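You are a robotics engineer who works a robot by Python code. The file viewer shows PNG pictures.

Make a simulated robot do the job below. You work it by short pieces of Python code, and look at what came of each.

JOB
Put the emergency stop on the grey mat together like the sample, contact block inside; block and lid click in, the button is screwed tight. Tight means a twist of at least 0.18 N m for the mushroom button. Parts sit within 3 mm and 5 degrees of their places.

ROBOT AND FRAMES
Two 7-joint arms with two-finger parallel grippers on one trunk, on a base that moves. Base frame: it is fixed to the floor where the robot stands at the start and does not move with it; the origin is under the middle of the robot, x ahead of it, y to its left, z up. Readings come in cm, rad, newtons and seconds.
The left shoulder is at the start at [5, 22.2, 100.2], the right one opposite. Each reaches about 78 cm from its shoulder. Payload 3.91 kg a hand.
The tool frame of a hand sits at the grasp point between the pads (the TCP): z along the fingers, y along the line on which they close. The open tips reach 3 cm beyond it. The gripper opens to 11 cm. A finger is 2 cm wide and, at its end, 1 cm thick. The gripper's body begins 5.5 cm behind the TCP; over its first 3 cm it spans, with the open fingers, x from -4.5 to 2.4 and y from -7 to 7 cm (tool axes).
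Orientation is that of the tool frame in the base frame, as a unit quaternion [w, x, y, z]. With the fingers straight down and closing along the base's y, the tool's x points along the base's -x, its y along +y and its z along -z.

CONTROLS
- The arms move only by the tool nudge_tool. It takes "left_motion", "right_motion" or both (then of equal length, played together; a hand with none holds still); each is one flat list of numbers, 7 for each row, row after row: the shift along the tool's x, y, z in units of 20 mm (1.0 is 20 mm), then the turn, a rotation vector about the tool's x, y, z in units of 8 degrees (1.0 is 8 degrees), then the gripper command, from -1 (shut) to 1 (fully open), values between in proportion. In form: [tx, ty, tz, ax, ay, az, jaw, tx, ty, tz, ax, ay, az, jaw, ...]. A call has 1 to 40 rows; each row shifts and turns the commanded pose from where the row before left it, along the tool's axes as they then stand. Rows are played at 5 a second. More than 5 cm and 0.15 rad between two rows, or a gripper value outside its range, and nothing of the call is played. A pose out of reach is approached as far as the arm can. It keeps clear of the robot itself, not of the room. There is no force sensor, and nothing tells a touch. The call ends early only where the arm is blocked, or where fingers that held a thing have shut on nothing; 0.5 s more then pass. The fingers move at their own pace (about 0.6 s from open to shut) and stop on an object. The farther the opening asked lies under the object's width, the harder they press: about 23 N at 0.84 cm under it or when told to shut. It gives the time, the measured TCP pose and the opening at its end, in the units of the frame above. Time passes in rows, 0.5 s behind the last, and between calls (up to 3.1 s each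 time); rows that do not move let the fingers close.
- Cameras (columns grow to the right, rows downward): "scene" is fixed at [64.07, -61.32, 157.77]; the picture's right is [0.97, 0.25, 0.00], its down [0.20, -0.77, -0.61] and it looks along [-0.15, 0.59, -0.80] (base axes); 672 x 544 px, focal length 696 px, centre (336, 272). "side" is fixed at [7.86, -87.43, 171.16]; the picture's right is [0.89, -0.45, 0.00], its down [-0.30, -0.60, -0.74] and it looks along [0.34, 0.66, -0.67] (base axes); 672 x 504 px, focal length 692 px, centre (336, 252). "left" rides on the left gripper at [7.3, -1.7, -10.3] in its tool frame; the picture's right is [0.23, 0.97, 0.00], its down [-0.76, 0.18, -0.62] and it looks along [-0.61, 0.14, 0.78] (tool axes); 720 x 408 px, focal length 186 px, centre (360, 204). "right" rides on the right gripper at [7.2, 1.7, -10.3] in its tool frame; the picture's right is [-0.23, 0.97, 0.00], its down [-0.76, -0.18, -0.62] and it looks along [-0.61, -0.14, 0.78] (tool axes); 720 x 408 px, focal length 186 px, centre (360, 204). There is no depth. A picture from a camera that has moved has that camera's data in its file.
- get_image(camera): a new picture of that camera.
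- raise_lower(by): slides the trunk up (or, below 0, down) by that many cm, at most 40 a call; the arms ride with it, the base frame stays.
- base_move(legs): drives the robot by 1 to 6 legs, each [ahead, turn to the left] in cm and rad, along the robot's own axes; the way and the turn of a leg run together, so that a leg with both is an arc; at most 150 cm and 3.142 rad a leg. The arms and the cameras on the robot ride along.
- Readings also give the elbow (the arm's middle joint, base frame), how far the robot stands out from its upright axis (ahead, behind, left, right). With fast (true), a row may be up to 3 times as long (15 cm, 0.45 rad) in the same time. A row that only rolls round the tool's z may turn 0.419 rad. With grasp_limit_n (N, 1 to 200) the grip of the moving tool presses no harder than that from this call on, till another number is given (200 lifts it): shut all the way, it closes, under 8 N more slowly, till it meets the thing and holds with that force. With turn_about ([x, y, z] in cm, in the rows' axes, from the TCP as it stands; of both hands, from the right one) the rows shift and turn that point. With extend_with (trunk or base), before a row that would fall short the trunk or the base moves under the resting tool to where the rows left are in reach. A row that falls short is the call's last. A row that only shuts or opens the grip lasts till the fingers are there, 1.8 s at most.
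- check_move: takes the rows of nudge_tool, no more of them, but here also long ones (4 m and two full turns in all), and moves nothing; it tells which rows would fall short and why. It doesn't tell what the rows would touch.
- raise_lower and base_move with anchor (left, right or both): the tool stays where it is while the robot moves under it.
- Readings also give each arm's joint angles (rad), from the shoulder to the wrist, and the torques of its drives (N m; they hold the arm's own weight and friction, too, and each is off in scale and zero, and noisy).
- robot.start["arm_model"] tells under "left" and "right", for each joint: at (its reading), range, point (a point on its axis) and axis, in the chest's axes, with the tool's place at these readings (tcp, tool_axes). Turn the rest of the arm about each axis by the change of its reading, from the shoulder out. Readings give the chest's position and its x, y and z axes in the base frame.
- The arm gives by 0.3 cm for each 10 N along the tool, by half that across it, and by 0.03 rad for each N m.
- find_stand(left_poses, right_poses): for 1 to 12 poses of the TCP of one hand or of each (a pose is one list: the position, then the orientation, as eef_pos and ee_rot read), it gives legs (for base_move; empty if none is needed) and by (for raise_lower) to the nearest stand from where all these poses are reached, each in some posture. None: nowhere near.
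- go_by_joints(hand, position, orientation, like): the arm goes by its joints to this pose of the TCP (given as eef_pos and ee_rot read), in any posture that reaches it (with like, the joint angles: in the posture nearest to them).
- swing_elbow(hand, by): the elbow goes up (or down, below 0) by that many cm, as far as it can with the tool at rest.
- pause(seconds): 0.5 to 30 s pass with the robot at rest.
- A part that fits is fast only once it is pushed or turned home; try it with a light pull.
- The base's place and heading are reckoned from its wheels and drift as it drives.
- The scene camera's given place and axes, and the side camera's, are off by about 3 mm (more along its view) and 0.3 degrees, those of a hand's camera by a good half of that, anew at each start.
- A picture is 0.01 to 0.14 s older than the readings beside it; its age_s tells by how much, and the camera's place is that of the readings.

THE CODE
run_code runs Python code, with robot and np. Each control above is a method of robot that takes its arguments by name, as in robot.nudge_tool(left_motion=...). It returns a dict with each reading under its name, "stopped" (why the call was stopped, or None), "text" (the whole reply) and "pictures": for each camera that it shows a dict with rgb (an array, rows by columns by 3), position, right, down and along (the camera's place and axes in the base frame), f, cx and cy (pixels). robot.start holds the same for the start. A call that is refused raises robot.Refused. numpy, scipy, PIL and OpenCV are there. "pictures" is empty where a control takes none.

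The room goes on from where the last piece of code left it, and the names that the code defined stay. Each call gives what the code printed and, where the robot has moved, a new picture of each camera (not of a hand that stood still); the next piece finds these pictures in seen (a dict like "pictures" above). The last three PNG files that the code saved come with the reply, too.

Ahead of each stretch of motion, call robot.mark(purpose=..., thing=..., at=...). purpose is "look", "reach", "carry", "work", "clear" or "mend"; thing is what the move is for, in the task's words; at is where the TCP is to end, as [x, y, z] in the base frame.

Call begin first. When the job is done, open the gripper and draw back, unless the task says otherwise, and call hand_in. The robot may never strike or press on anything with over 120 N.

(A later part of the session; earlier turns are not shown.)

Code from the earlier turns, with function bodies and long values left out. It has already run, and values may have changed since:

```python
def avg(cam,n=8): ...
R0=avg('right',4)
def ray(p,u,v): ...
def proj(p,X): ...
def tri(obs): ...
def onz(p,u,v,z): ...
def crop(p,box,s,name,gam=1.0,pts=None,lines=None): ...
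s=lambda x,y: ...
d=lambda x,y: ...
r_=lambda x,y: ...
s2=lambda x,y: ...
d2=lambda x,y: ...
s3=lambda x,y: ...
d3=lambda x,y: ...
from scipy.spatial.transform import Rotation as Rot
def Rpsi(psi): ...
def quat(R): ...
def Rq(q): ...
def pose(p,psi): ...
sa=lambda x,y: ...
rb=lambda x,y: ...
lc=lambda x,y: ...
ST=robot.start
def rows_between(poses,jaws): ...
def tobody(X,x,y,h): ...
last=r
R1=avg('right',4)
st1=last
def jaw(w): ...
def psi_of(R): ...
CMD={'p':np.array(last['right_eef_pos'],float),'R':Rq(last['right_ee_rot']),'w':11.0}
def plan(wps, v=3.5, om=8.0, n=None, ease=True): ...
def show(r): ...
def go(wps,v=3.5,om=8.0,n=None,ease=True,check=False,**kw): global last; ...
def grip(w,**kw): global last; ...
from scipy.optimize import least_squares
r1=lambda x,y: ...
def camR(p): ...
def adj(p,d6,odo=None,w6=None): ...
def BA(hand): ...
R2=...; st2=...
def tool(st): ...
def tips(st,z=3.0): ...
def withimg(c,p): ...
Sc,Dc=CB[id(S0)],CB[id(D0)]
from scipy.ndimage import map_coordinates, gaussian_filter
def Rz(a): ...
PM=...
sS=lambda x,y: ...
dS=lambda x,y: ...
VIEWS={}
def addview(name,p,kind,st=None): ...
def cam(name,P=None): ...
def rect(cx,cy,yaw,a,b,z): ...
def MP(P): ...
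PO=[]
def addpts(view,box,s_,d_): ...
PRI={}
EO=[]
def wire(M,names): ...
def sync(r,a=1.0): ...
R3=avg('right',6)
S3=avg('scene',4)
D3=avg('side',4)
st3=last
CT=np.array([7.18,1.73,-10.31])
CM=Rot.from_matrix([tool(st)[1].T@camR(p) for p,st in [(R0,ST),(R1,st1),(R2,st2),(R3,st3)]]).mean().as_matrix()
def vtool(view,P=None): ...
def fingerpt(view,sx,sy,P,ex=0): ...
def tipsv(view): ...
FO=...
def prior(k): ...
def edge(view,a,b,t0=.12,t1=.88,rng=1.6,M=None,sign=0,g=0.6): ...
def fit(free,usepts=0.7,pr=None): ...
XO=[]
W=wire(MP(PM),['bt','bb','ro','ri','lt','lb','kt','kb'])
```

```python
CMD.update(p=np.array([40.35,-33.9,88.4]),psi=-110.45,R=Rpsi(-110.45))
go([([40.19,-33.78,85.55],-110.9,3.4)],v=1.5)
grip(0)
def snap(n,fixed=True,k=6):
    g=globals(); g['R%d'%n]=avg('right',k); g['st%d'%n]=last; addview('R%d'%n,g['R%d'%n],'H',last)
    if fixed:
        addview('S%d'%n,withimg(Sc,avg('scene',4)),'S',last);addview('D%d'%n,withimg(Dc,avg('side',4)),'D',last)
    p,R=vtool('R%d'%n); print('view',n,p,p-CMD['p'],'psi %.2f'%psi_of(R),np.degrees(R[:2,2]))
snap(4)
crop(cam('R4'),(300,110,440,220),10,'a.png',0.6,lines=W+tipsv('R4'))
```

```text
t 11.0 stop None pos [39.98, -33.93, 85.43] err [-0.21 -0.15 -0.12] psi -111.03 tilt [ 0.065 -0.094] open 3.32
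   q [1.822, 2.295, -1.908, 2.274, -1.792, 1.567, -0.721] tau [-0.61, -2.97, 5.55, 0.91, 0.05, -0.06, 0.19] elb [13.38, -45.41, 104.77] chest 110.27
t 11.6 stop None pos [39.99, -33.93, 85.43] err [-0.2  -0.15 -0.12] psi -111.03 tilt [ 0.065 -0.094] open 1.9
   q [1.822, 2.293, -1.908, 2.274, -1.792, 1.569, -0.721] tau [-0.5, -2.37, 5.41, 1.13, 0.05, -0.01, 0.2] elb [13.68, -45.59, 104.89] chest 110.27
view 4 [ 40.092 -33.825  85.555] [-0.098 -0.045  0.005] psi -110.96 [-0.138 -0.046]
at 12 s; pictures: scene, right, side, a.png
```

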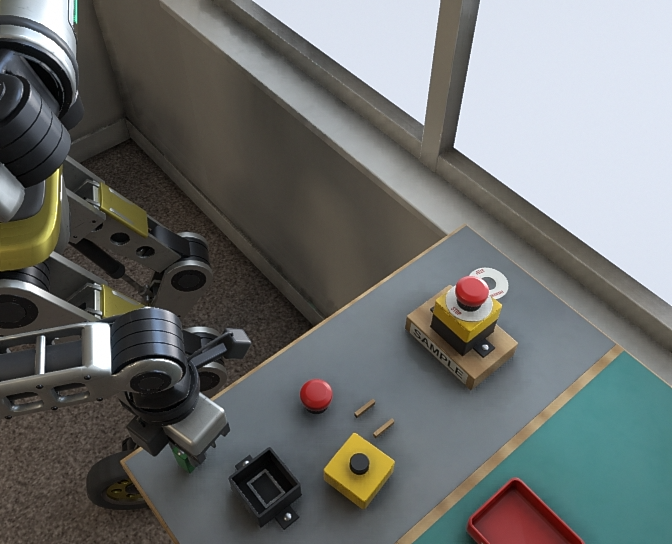

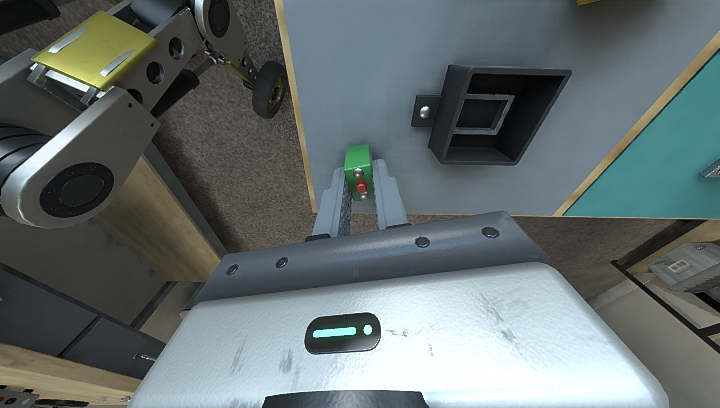

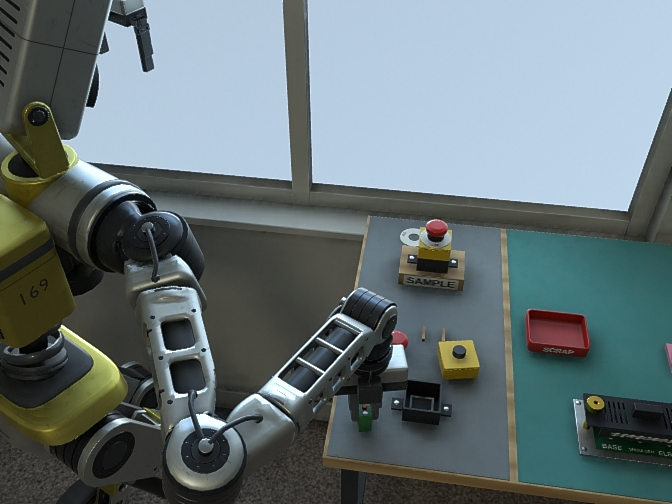

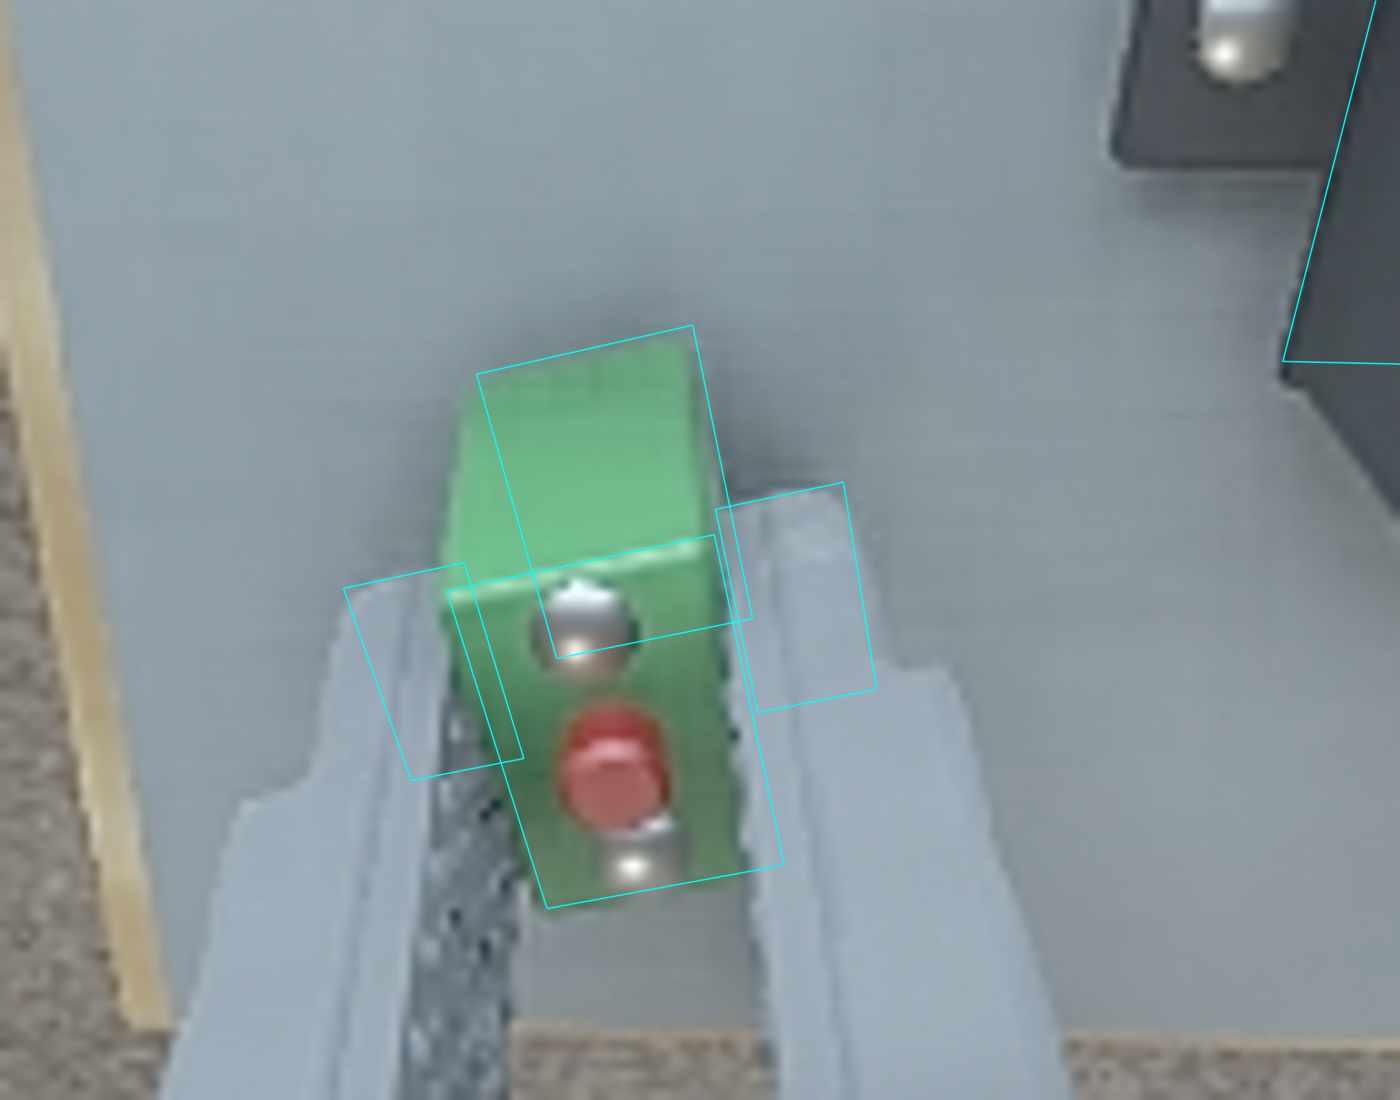

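```python
robot.mark(purpose='carry',thing='contact block',at=[49.64,-35.2,85.9])
r=go([([40.6,-33.85,88.6],-104,0),([44.5,-34.4,90.3],-72,0),([49.55,-35.2,89.9],-37,0),([49.64,-35.2,88.0],-35.25,0)],v=2.2,check=True)
snap(5)
W=wire(MP(PM),['bt','bb','ro','ri'])
crop(cam('R5'),(295,105,435,215),10,'a.png',0.5,lines=W)
crop(cam('R5'),(295,105,435,215),10,'b.png',0.5)
```

```text
14 rows every row is in reach
t 14.9 stop None pos [49.68, -35.19, 87.88] err [ 0.04  0.01 -0.12] psi -35.64 tilt [ 0.218 -0.07 ] open 1.9
   q [1.78, 1.977, -1.806, 1.943, -1.665, 1.557, -2.072] tau [2.23, -2.83, 6.6, 0.59, 0.15, 0.05, 0.24] elb [22.54, -45.85, 107.48] chest 109.87
view 5 [ 49.556 -35.235  87.781] [-0.084 -0.035 -0.219] psi -35.48 [ 0.074 -0.046]
at 15 s; pictures: scene, right, side, a.png, b.png
```

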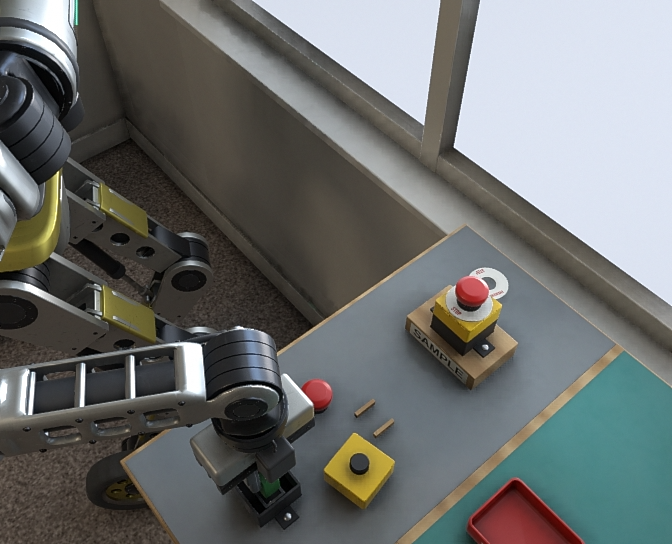

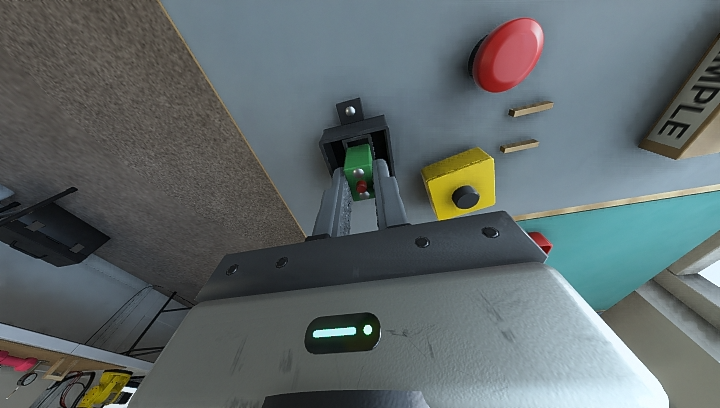

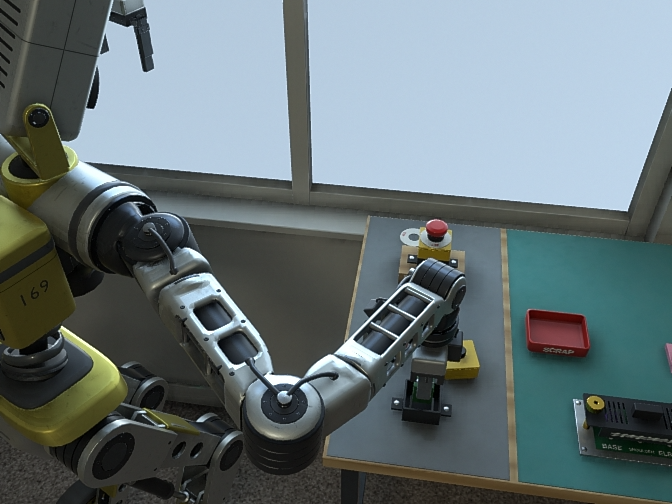

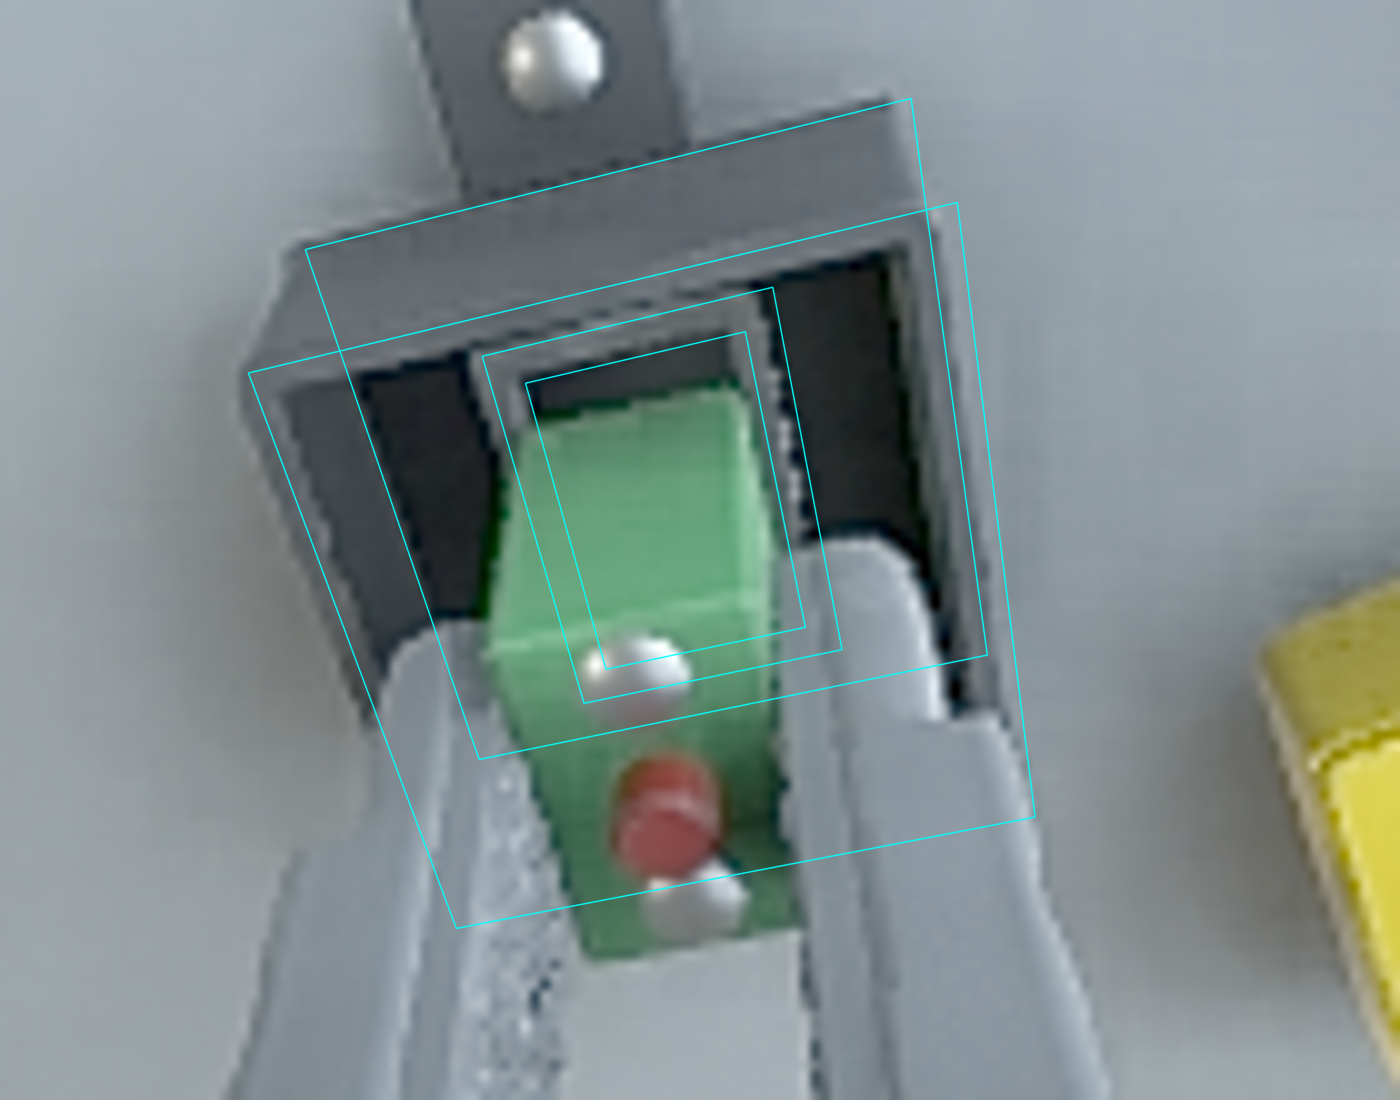

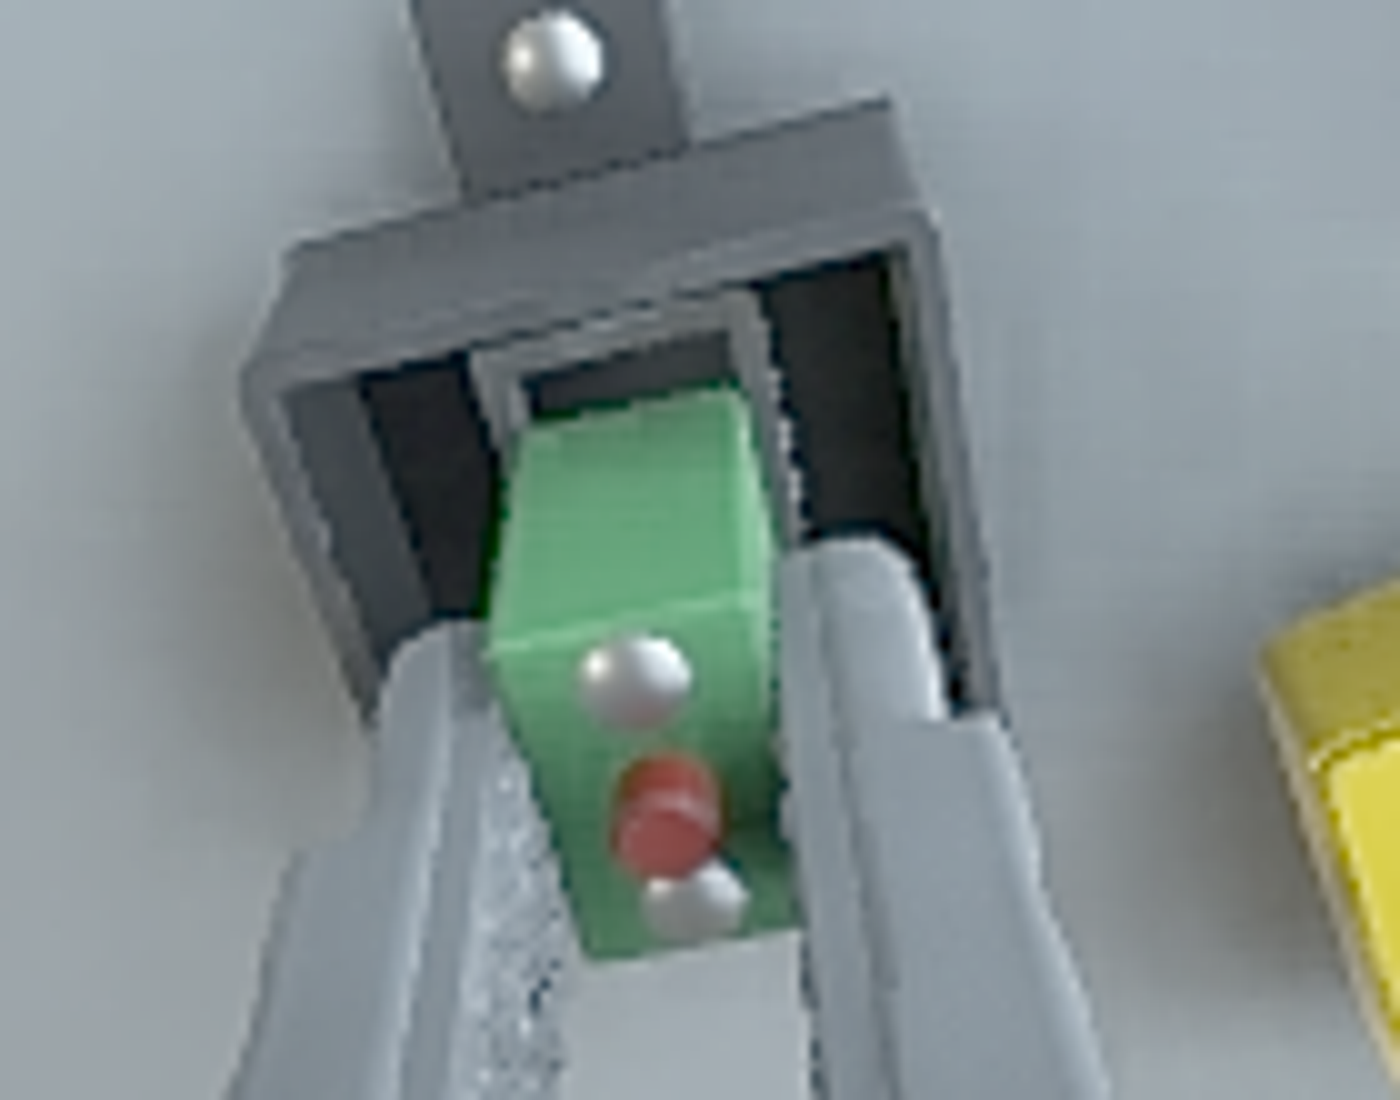

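```python
PM.update(jx=PM['kx'],jy=PM['ky'],jyaw=PM['kyaw'])
MP0=MP
EXTRA={'jt':lambda P:rect(P['jx'],P['jy'],P['jyaw'],P['k1'],P['k2'],P['z0']+P['kh']),'jb':lambda P:rect(P['jx'],P['jy'],P['jyaw'],P['k1'],P['k2'],P['z0'])}
def MP(P):
    o=MP0(P)
    for n_,f in EXTRA.items():
        r=f(P)
        for i in range(4): o[n_+str(i)]=r[i]
    return o
def edges(v,es,rng=1.6):
    M=MP(PM)
    for e in es:
        a=e.split(); edge(v,a[0],a[1],*[float(x) for x in a[2:]],rng=rng,M=M)
def clearview(v): EO[:]=[e for e in EO if e[0]!=v]
addpts('R4',(300,110),10,dict(jt1=(437,602),jt2=(706,545),jt0=(537,920),jb1=(470,385),jb2=(685,337)))
addpts('R5',(295,105),10,dict(bb0=(892,95),bb3=(290,250),bi0=(910,240),bi3=(279,392),ro0=(757,287),ro3=(468,355),ri3=(515,380)))
fit(list(PM),pr=lambda k:False)
for it in range(2):
    clearview('R4');clearview('R5')
    edges('R4',['jb1 jb2','jb1 jt1','jt1 jt0','jt0 jt3 0.1 0.8','bb0 bb3 0.0 0.25','bt0 bt1','bt1 bt2','bt2 bt3','bi0 bi1','bi1 bi2','bi0 bi3','ro1 ro2','ro2 ro3 0.1 0.7','ri0 ri1 0.3 0.85'])
    edges('R5',['bb0 bb3 0.03 0.3','bb0 bb3 0.75 0.97','bt0 bt1 0.1 0.7','bt3 bt2 0.1 0.5','bi0 bi3 0.05 0.2','bi0 bi3 0.72 0.9','ri0 ri3','ro3 ro2 0.02 0.25','lt0 lt1','lb0 lb3','lb3 lb2 0.1 0.8'])
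    fit(list(PM),pr=lambda k:it==1 and k[0] not in 'SD')
p4,Q4=vtool('R4',PM); hb=Q4.T@(np.array([PM['jx'],PM['jy'],PM['z0']])-p4); print('block bottom in tool',hb,'yaw',PM['jyaw']-180-psi_of(Q4))
p5,Q5=vtool('R5',PM); b5=p5+Q5@hb; print(p5,psi_of(Q5),'block',b5,'need',np.array([PM['bx'],PM['by']])-b5[:2])
```

```text
cost 73.5 
cost 92.9 
cost 93.0 z0=80.22(0.10) bx=49.59(0.04) by=-35.24(0.05) byaw=-35.29(0.16) ba=2.86(0.01) bh=3.15(0.03) bi=2.58(0.01) ro1=1.85(0.02) ro2=1.34(0.01) ri1=1.53(0.01) ri2=1.03(0.01) rz=1.04(0.03) lx=59.27(0.06) ly=-30.89(0.06) lyaw=-23.03(0.24) la=2.87(0.01) lh=3.09(0.04) lb=0.40(0.05) nr=1.00(2.00) nh=1.05(2.00) kx=40.15(0.05) ky=-33.80(0.04) kyaw=69.02(0.46) k1=1.45(0.01) k2=0.96(0.01) kh=3.95(0.04) fx=0.94(0.02) fd=0.06(0.02) fz=3.00(0.07) H0=-0.19(0.03) H1=-0.06(0.06) H2=-0.13(0.08) H3=0.07(0.11) H4=0.03(0.10) H5=-0.11(0.10) R1_0=-0.01(0.06) R1_1=0.01(0.06) R1_2=0.01(0.06) R1_3=-0.00(0.08) R1_4=0.04(0.09) R1_5=0.00(0.09) R2_0=-0.02(0.04) R2_1=-0.06(0.05) R2_2=-0.01(0.04) R2_3=-0.02(0.09) R2_4=0.00(0.09) R2_5=-0.00(0.08) R3_0=-0.04(0.05) R3_1=-0.01(0.04) R3_2=0.00(0.04) R3_3=-0.01(0.09) R3_4=0.07(0.11) R3_5=-0.01(0.08) R4_0=0.04(0.05) R4_1=-0.01(0.04) R4_2=-0.06(0.05) R4_3=0.04(0.10) R4_4=-0.03(0.09) R4_5=0.01(0.09) R5_0=0.04(0.05) R5_1=0.05(0.05) R5_2=0.07(0.05) R5_3=0.04(0.10) R5_4=-0.11(0.14) R5_5=0.04(0.09) jx=40.12(0.05) jy=-33.78(0.05) jyaw=68.04(0.72)
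block bottom in tool [ 0.034 -0.022  5.266] yaw -1.0051153870566054
[ 49.618 -35.171  87.852] -35.440372276234 block [ 49.594 -35.169  82.585] need [-0.002 -0.07 ]
at 15 s; pictures: none, as the robot has not moved
```

```python
r=go([([49.64,-35.27,87.1],-35.1,0),([49.64,-35.27,86.0],-35.1,0)],v=0.5)
snap(6)
W=wire(MP(PM),['bt','bb','ro','ri'])
crop(cam('R6'),(295,105,435,215),10,'a.png',0.5,lines=W)
```

```text
t 16.7 stop None pos [49.6, -35.38, 85.94] err [-0.04 -0.11 -0.06] psi -35.28 tilt [ 0.04  -0.253] open 1.9
   q [1.752, 1.969, -1.857, 1.93, -1.681, 1.487, -2.077] tau [2.13, -1.55, 5.37, 0.76, 0.42, -0.12, 0.17] elb [22.75, -45.95, 107.5] chest 109.87
view 6 [ 49.568 -35.371  85.819] [-0.072 -0.101 -0.181] psi -35.20 [-0.068 -0.157]
at 17 s; pictures: scene, right, side, a.png
```

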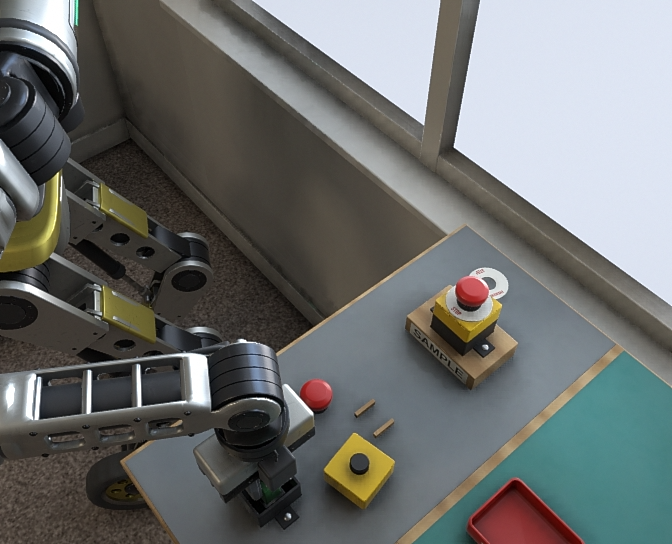

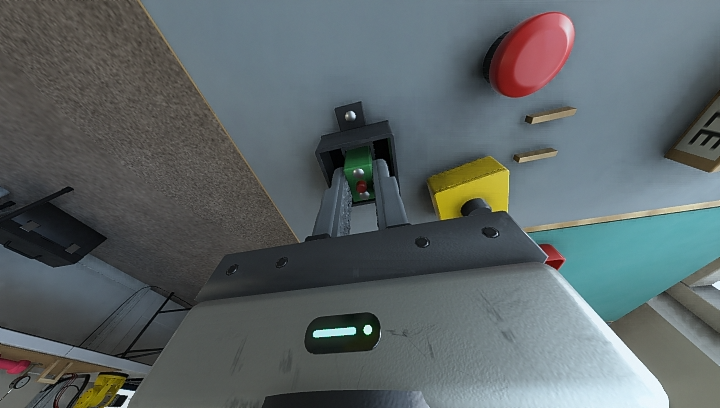

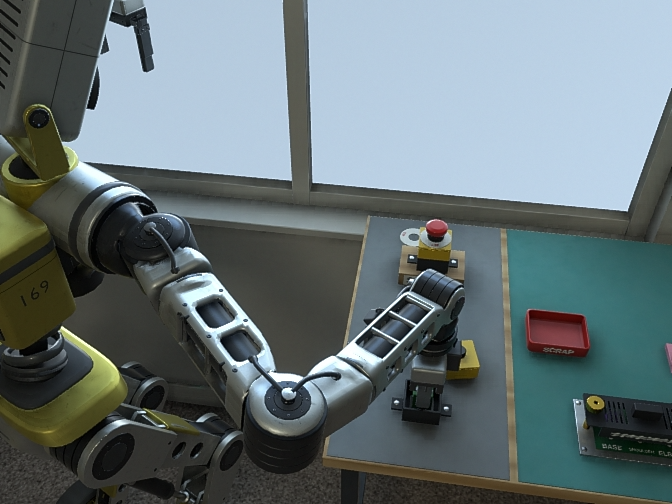

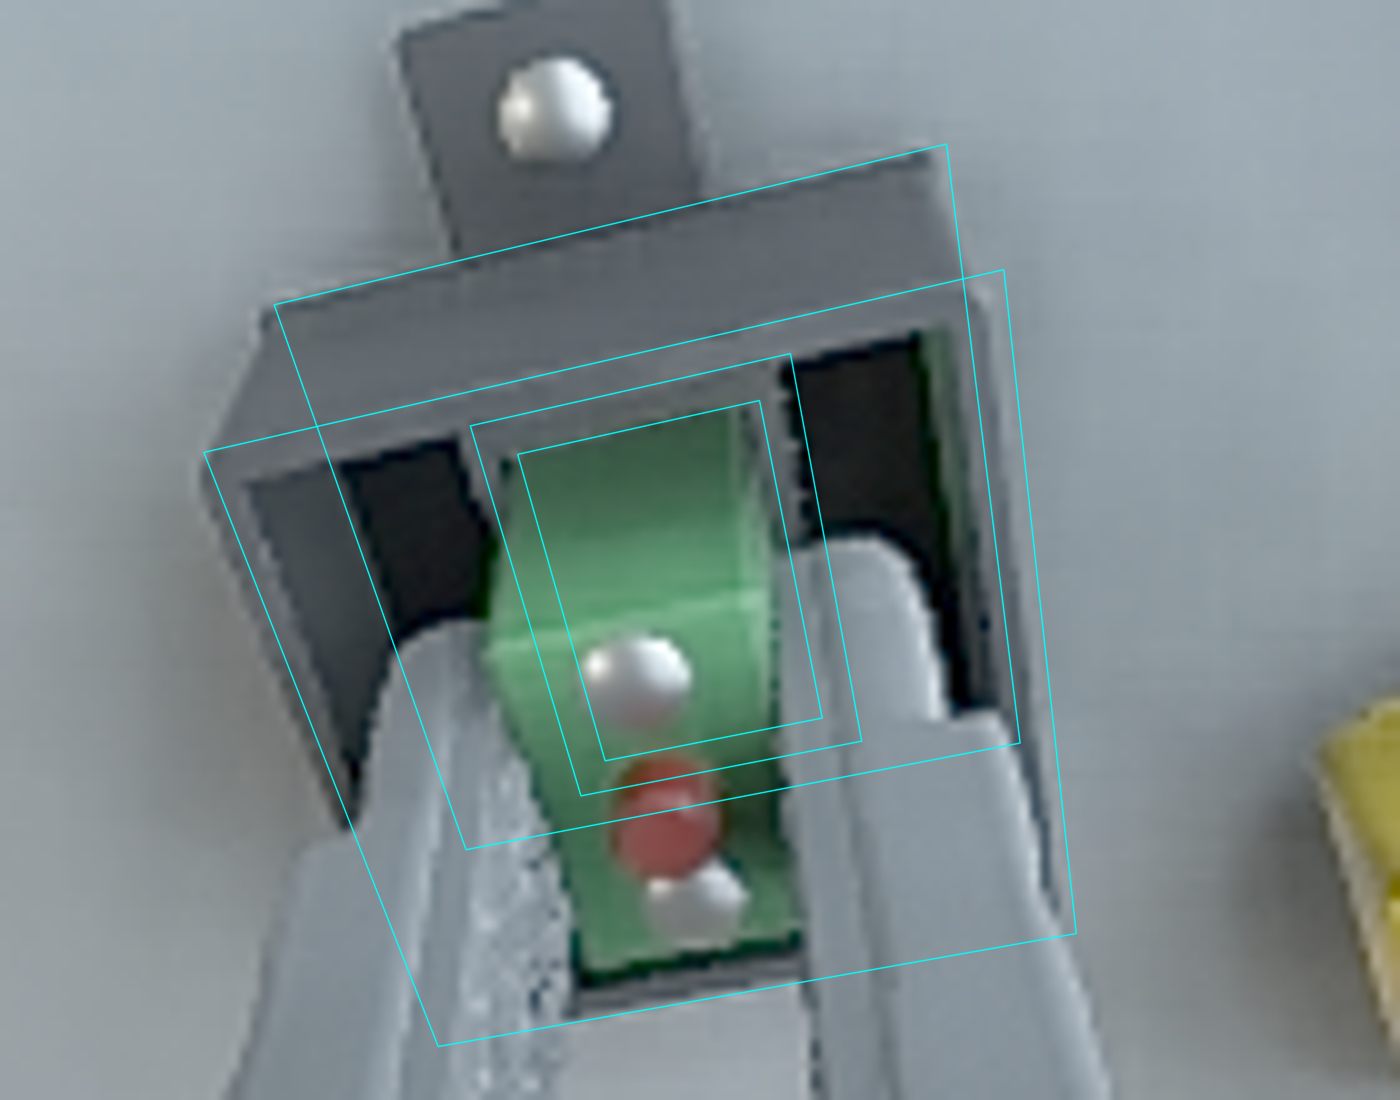

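```python
AM=robot.start['arm_model']['right']
def FK(r):
    q=np.array(r['right_joint angles'])-AM['at'];R=np.eye(3);t=np.zeros(3);ax=[];pt=[]
    for i in range(7):
        a=R@np.array(AM['axis'][i]);p=R@np.array(AM['point'][i])+t;ax.append(a);pt.append(p)
        Q=Rot.from_rotvec(a/np.linalg.norm(a)*q[i]).as_matrix();R=Q@R;t=Q@(t-p)+p
    tcp=R@np.array(AM['tcp'])+t;C=np.array(r['chest axes']).T
    J=np.array([np.r_[C@np.cross(a,(tcp-p)/100),C@a] for a,p in zip(ax,pt)])
    return C@tcp+r['chest position'],J
def force(r,r0):
    J=FK(r)[1];d=np.array(r['right_joint torques'])-r0['right_joint torques'];w=np.array([.4,.4,.3,.3,.07,.07,.05])
    return np.linalg.lstsq(J[:,:3]/w[:,None],d/w,rcond=None)[0]
print('F now',force(st6,st5))
robot.mark(purpose='work',thing='contact block',at=[49.6,-35.3,85.7])
r=go([([49.65,-35.25,85.15],-35.1,0)],v=0.3,n=3)
print('F',force(r,st5)); snap(7)
crop(cam('R7'),(295,105,435,215),10,'a.png',0.5,lines=W)
```

```text
F now [ 0.035  1.344 -4.108]
t 17.5 stop None pos [49.59, -35.37, 85.94] err [-0.06 -0.12  0.79] psi -35.28 tilt [ 0.293 -0.213] open 1.9
   q [1.747, 1.967, -1.857, 1.925, -1.681, 1.478, -2.079] tau [-0.99, -2.36, -0.24, 1.39, 0.82, -0.66, 0.27] elb [22.74, -46.26, 107.66] chest 109.92
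F [  1.811   4.709 -24.144]
view 7 [ 49.464 -35.203  85.894] [-0.186  0.047  0.744] psi -35.22 [ 0.032 -0.219]
at 18 s; pictures: scene, side, a.png
```

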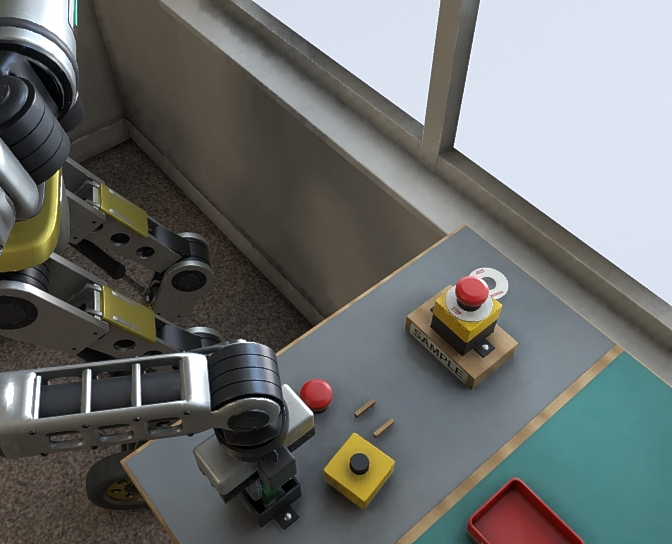

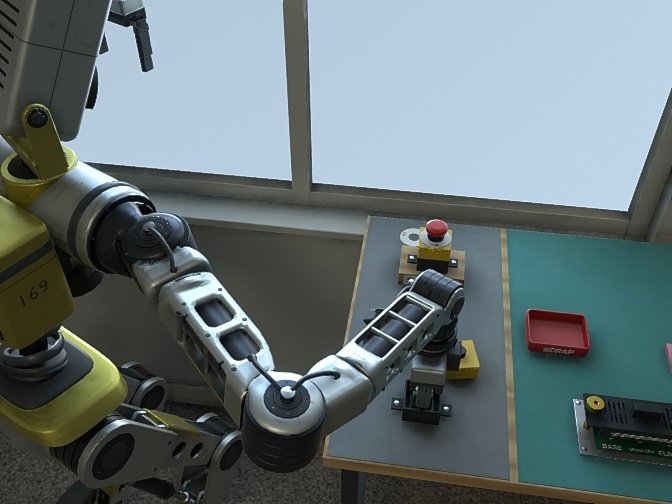

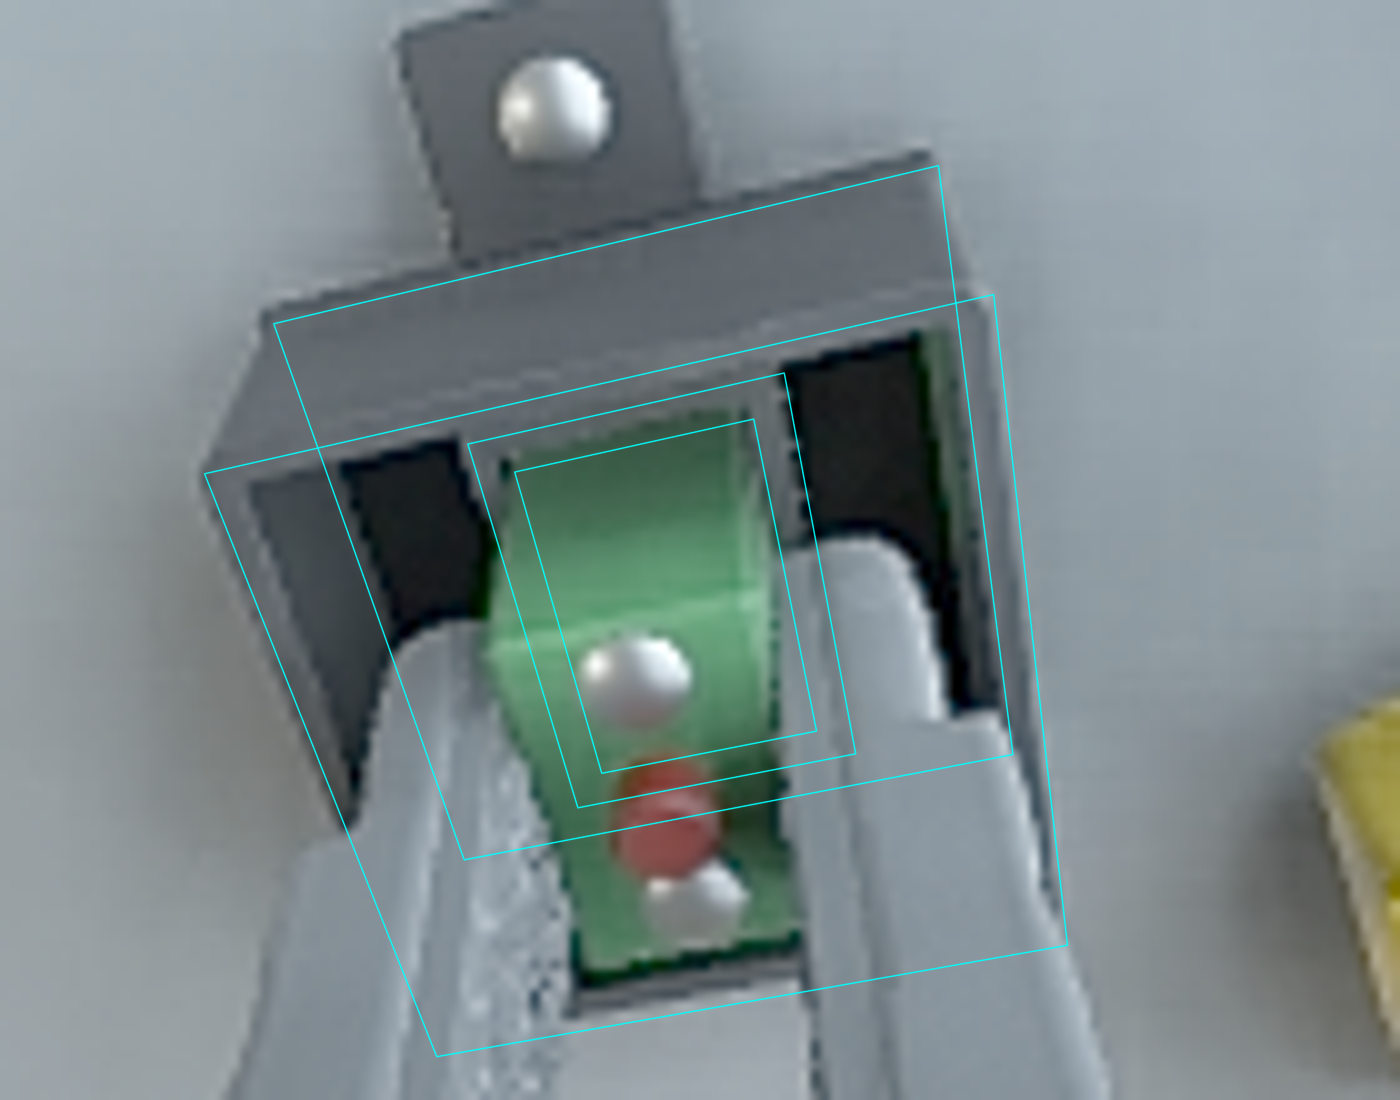

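```python
r=go([([49.64,-35.27,86.35],-35.1,0)],v=0.5,n=3)
print('F',force(r,st5)); snap(8,False)
crop(cam('R8'),(295,105,435,215),10,'a.png',0.5)
```

```text
t 18.6 stop None pos [49.59, -35.5, 86.19] err [-0.05 -0.23 -0.16] psi -35.28 tilt [ 0.074 -0.144] open 1.9
   q [1.829, 1.979, -1.913, 1.929, -1.705, 1.51, -2.08] tau [2.15, -3.62, 6.7, 0.56, 0.11, 0.08, 0.22] elb [22.87, -45.81, 107.08] chest 110.41
F [ 0.038 -0.116  0.491]
view 8 [ 49.456 -35.338  86.194] [-0.184 -0.068 -0.156] psi -35.28 [-0.089 -0.22 ]
at 19 s; pictures: scene, side, a.png
```

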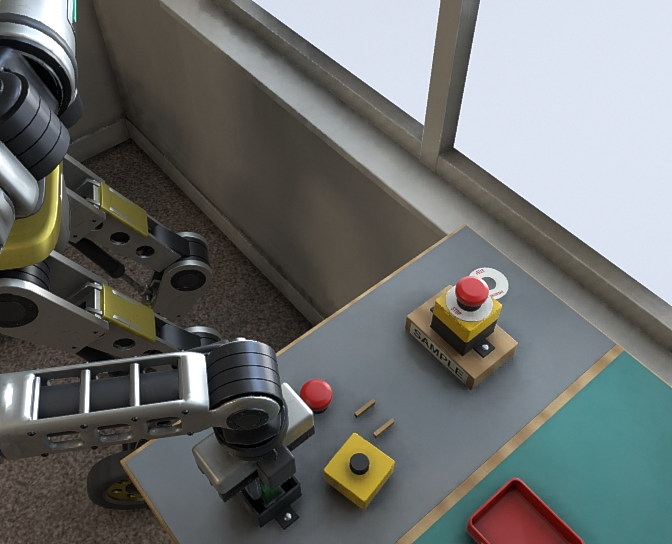

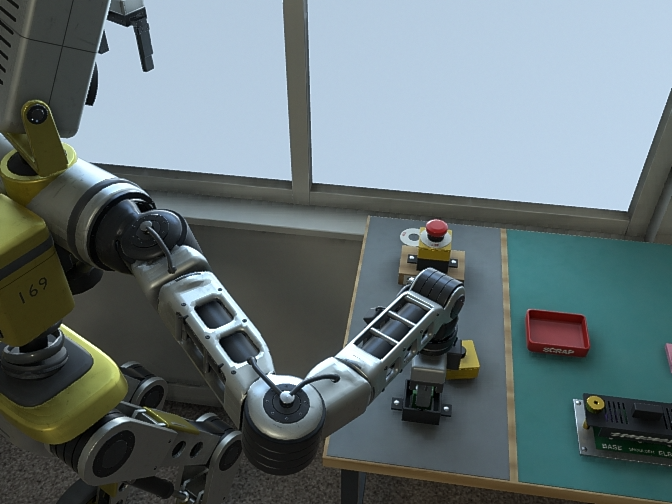

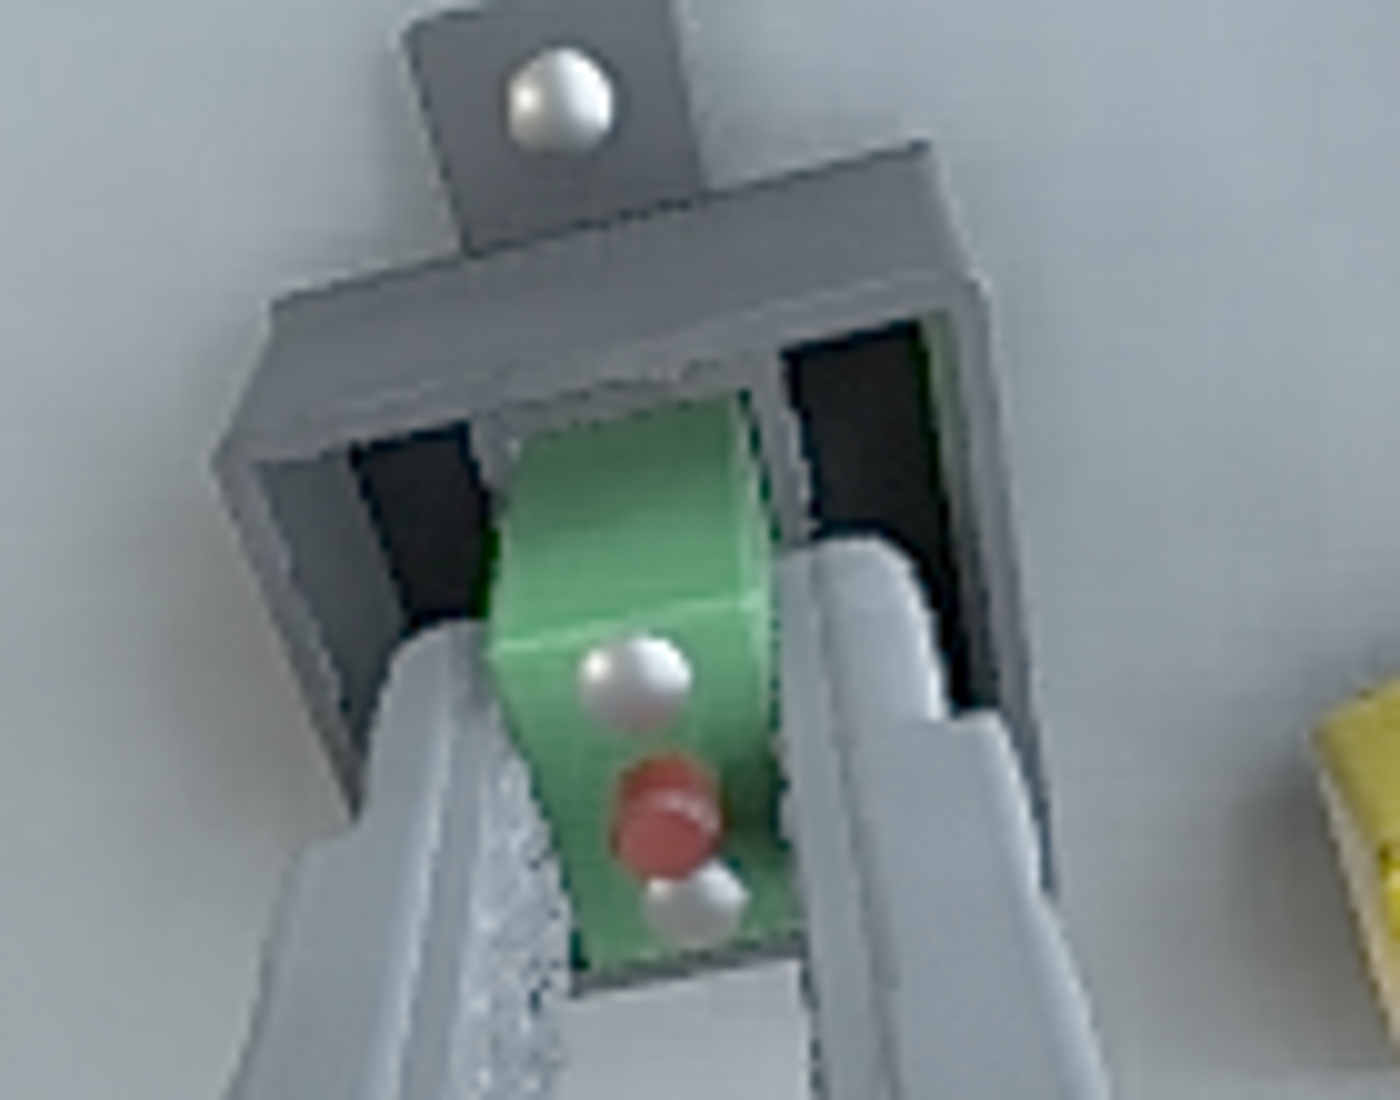

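```python
def fitview(v,es,rng=2.5):
    fr=[v+'_%d'%i for i in range(6)]
    for rg in (rng,1.5):
        clearview(v);edges(v,es,rg);fit(fr,pr=lambda k:False)
    p,R=vtool(v,PM);print(v,p,'psi %.2f'%psi_of(R),np.degrees(R[:2,2]));return p,R
es=['bb0 bb3 0.03 0.3','bb0 bb3 0.75 0.97','bt0 bt1 0.1 0.7','bt3 bt2 0.1 0.5','bi0 bi3 0.05 0.2','bi0 bi3 0.72 0.9','lt0 lt1 0.1 0.6','lb0 lb3','lb3 lb2 0.1 0.6']
for v in ['R6','R7','R8']: fitview(v,es)
M=MP(PM)
def zon(view,X,uv):
    zs=np.arange(79,83,.01);e=[np.linalg.norm(proj(cam(view),[X[0],X[1],z])-uv) for z in zs];return zs[np.argmin(e)]-PM['z0'],min(e)
print(zon('R3',M['bi2'],(474,137)),zon('R3',M['ri2'],(469.8,119.6)),zon('R2',M['bi2'],(305+1160/8,130+493/8)),zon('R2',M['ri2'],(305+1125/8,130+407/8)))
print(vtool('R4',PM)[0])
crop(cam('R4'),(425,55,585,175),9,'a.png',0.45,lines=[list(rect(PM['bx'],PM['by'],PM['byaw'],PM['ri1'],PM['ri2'],PM['z0']+.3)[[1,2,3]]),list(rect(PM['bx'],PM['by'],PM['byaw'],PM['bi'],PM['bi'],PM['z0']+.3)[[1,2,3]])])
```

```text
no edge R6 lt0 lt1
cost 110.9 
cost 92.8 
R6 [ 49.628 -35.242  85.88 ] psi -35.08 [ 0.002 -0.107]
cost 95.8 
cost 96.3 
R7 [ 49.617 -35.231  85.899] psi -35.14 [ 0.093 -0.224]
cost 125.0 
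cost 99.9 
R8 [ 49.583 -35.258  86.216] psi -35.21 [ 0.026 -0.167]
(np.float64(0.361717893036996), np.float64(0.5524459594004223)) (np.float64(0.40171789303701644), np.float64(0.6510390619619673)) (np.float64(0.3017178930369653), np.float64(1.3292709448677207)) (np.float64(0.3917178930370113), np.float64(0.4798160048619732))
[ 40.141 -33.823  85.485]
at 19 s; pictures: a.png
```

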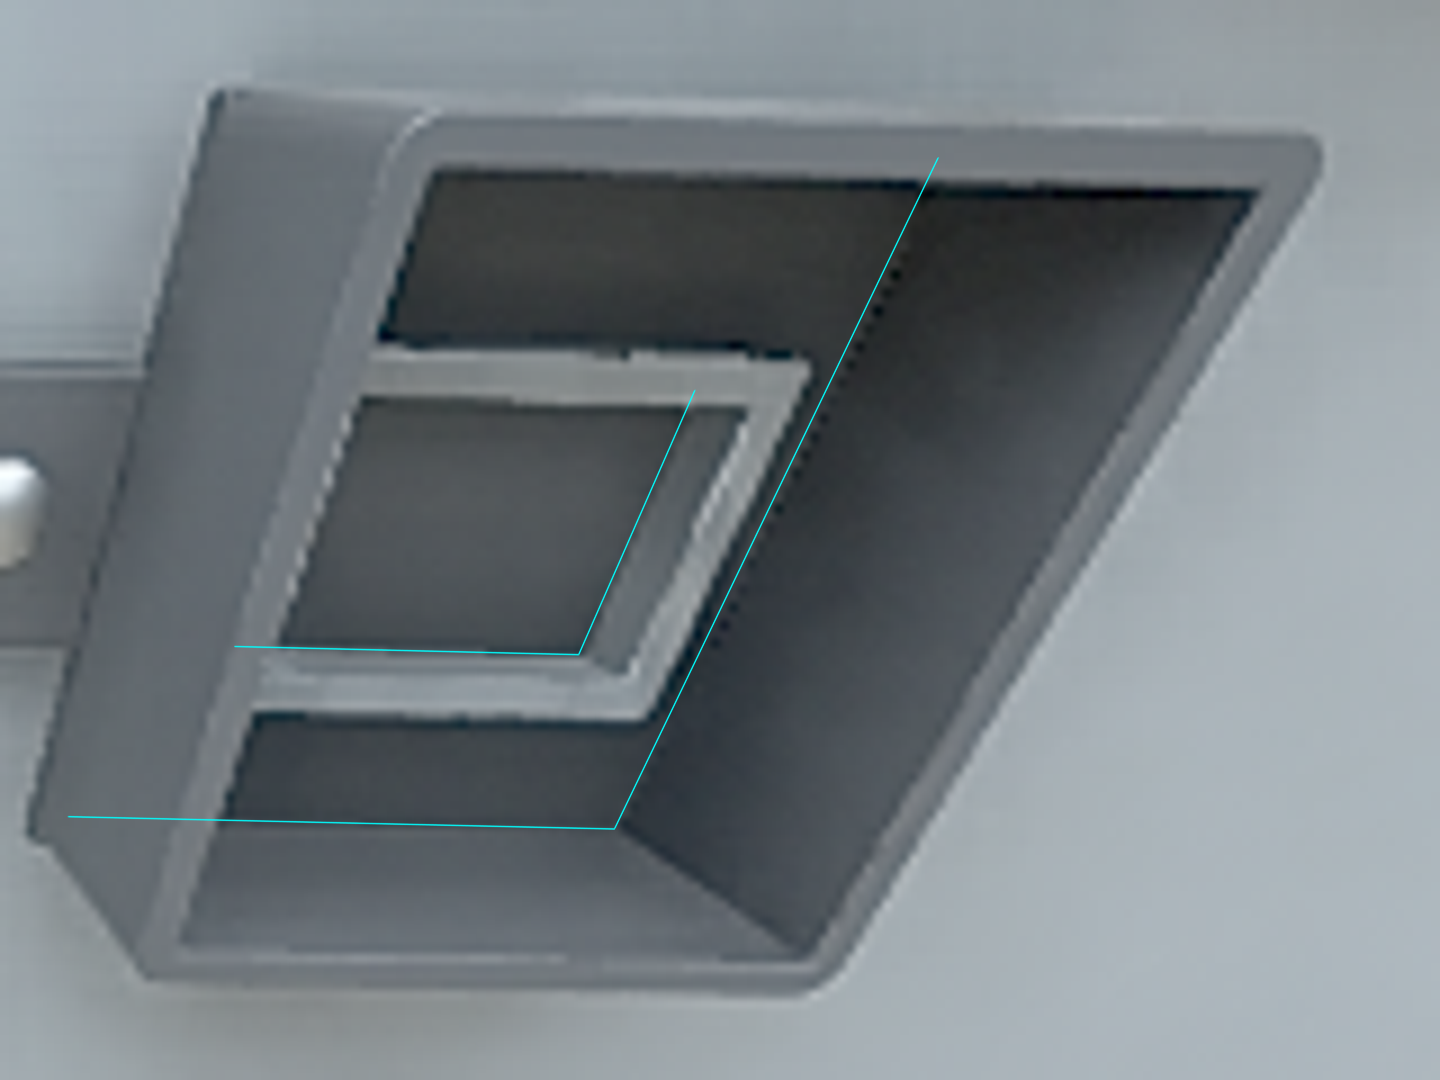

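```python
robot.mark(purpose='work',thing='contact block',at=[49.62,-35.24,85.9])
r=go([([49.67,-35.25,87.2],-35.1,0)],v=0.6,n=2); free=r
r=go([([49.67,-35.25,86.1],-35.1,0)],v=0.4,n=3); print('F',force(r,free)); snap(9,False,3)
r=go([([49.67,-35.25,84.9],-35.1,0)],v=0.4,n=3); print('F',force(r,free)); snap(10,False,3)
for v in ['R9','R10']: fitview(v,es)
crop(cam('R10'),(295,105,435,215),8,'a.png',0.5)
```

```text
t 19.4 stop None pos [49.68, -35.36, 87.07] err [ 0.01 -0.11 -0.13] psi -35.28 tilt [ 0.074 -0.144] open 1.9
   q [1.827, 1.979, -1.881, 1.932, -1.695, 1.538, -2.079] tau [2.61, -3.69, 6.63, 0.68, 0.16, 0.06, 0.2] elb [22.59, -45.72, 107.45] chest 110.39
t 20.4 stop None pos [49.62, -35.18, 86.05] err [-0.05  0.07 -0.05] psi -35.38 tilt [ 0.04  -0.253] open 1.9
   q [1.813, 1.974, -1.911, 1.93, -1.705, 1.497, -2.073] tau [1.95, -3.18, 5.72, 1.15, 0.28, -0.09, 0.13] elb [22.84, -45.86, 107.26] chest 110.4
F [ 0.297  0.925 -3.59 ]
view 9 [ 49.613 -35.335  85.861] [-0.057 -0.085 -0.239] psi -35.39 [ 0.008 -0.312]
t 21.2 stop None pos [49.57, -35.33, 85.83] err [-0.1  -0.08  0.93] psi -35.28 tilt [ 0.437 -0.139] open 1.9
   q [1.805, 1.972, -1.915, 1.922, -1.705, 1.48, -2.079] tau [-1.83, -2.25, -0.94, 0.71, 0.61, -0.68, 0.17] elb [23.18, -45.89, 107.37] chest 110.54
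F [  2.527   3.594 -27.916]
view 10 [ 49.487 -35.298  85.763] [-0.183 -0.048  0.863] psi -35.33 [ 0.274 -0.305]
no edge R9 lt0 lt1
cost 140.6 
cost 105.3 
R9 [ 49.625 -35.178  85.986] psi -35.29 [ 0.049 -0.252]
cost 112.9 
cost 109.3 
R10 [ 49.613 -35.238  85.869] psi -35.21 [ 0.339 -0.263]
at 21 s; pictures: scene, side, a.png
```

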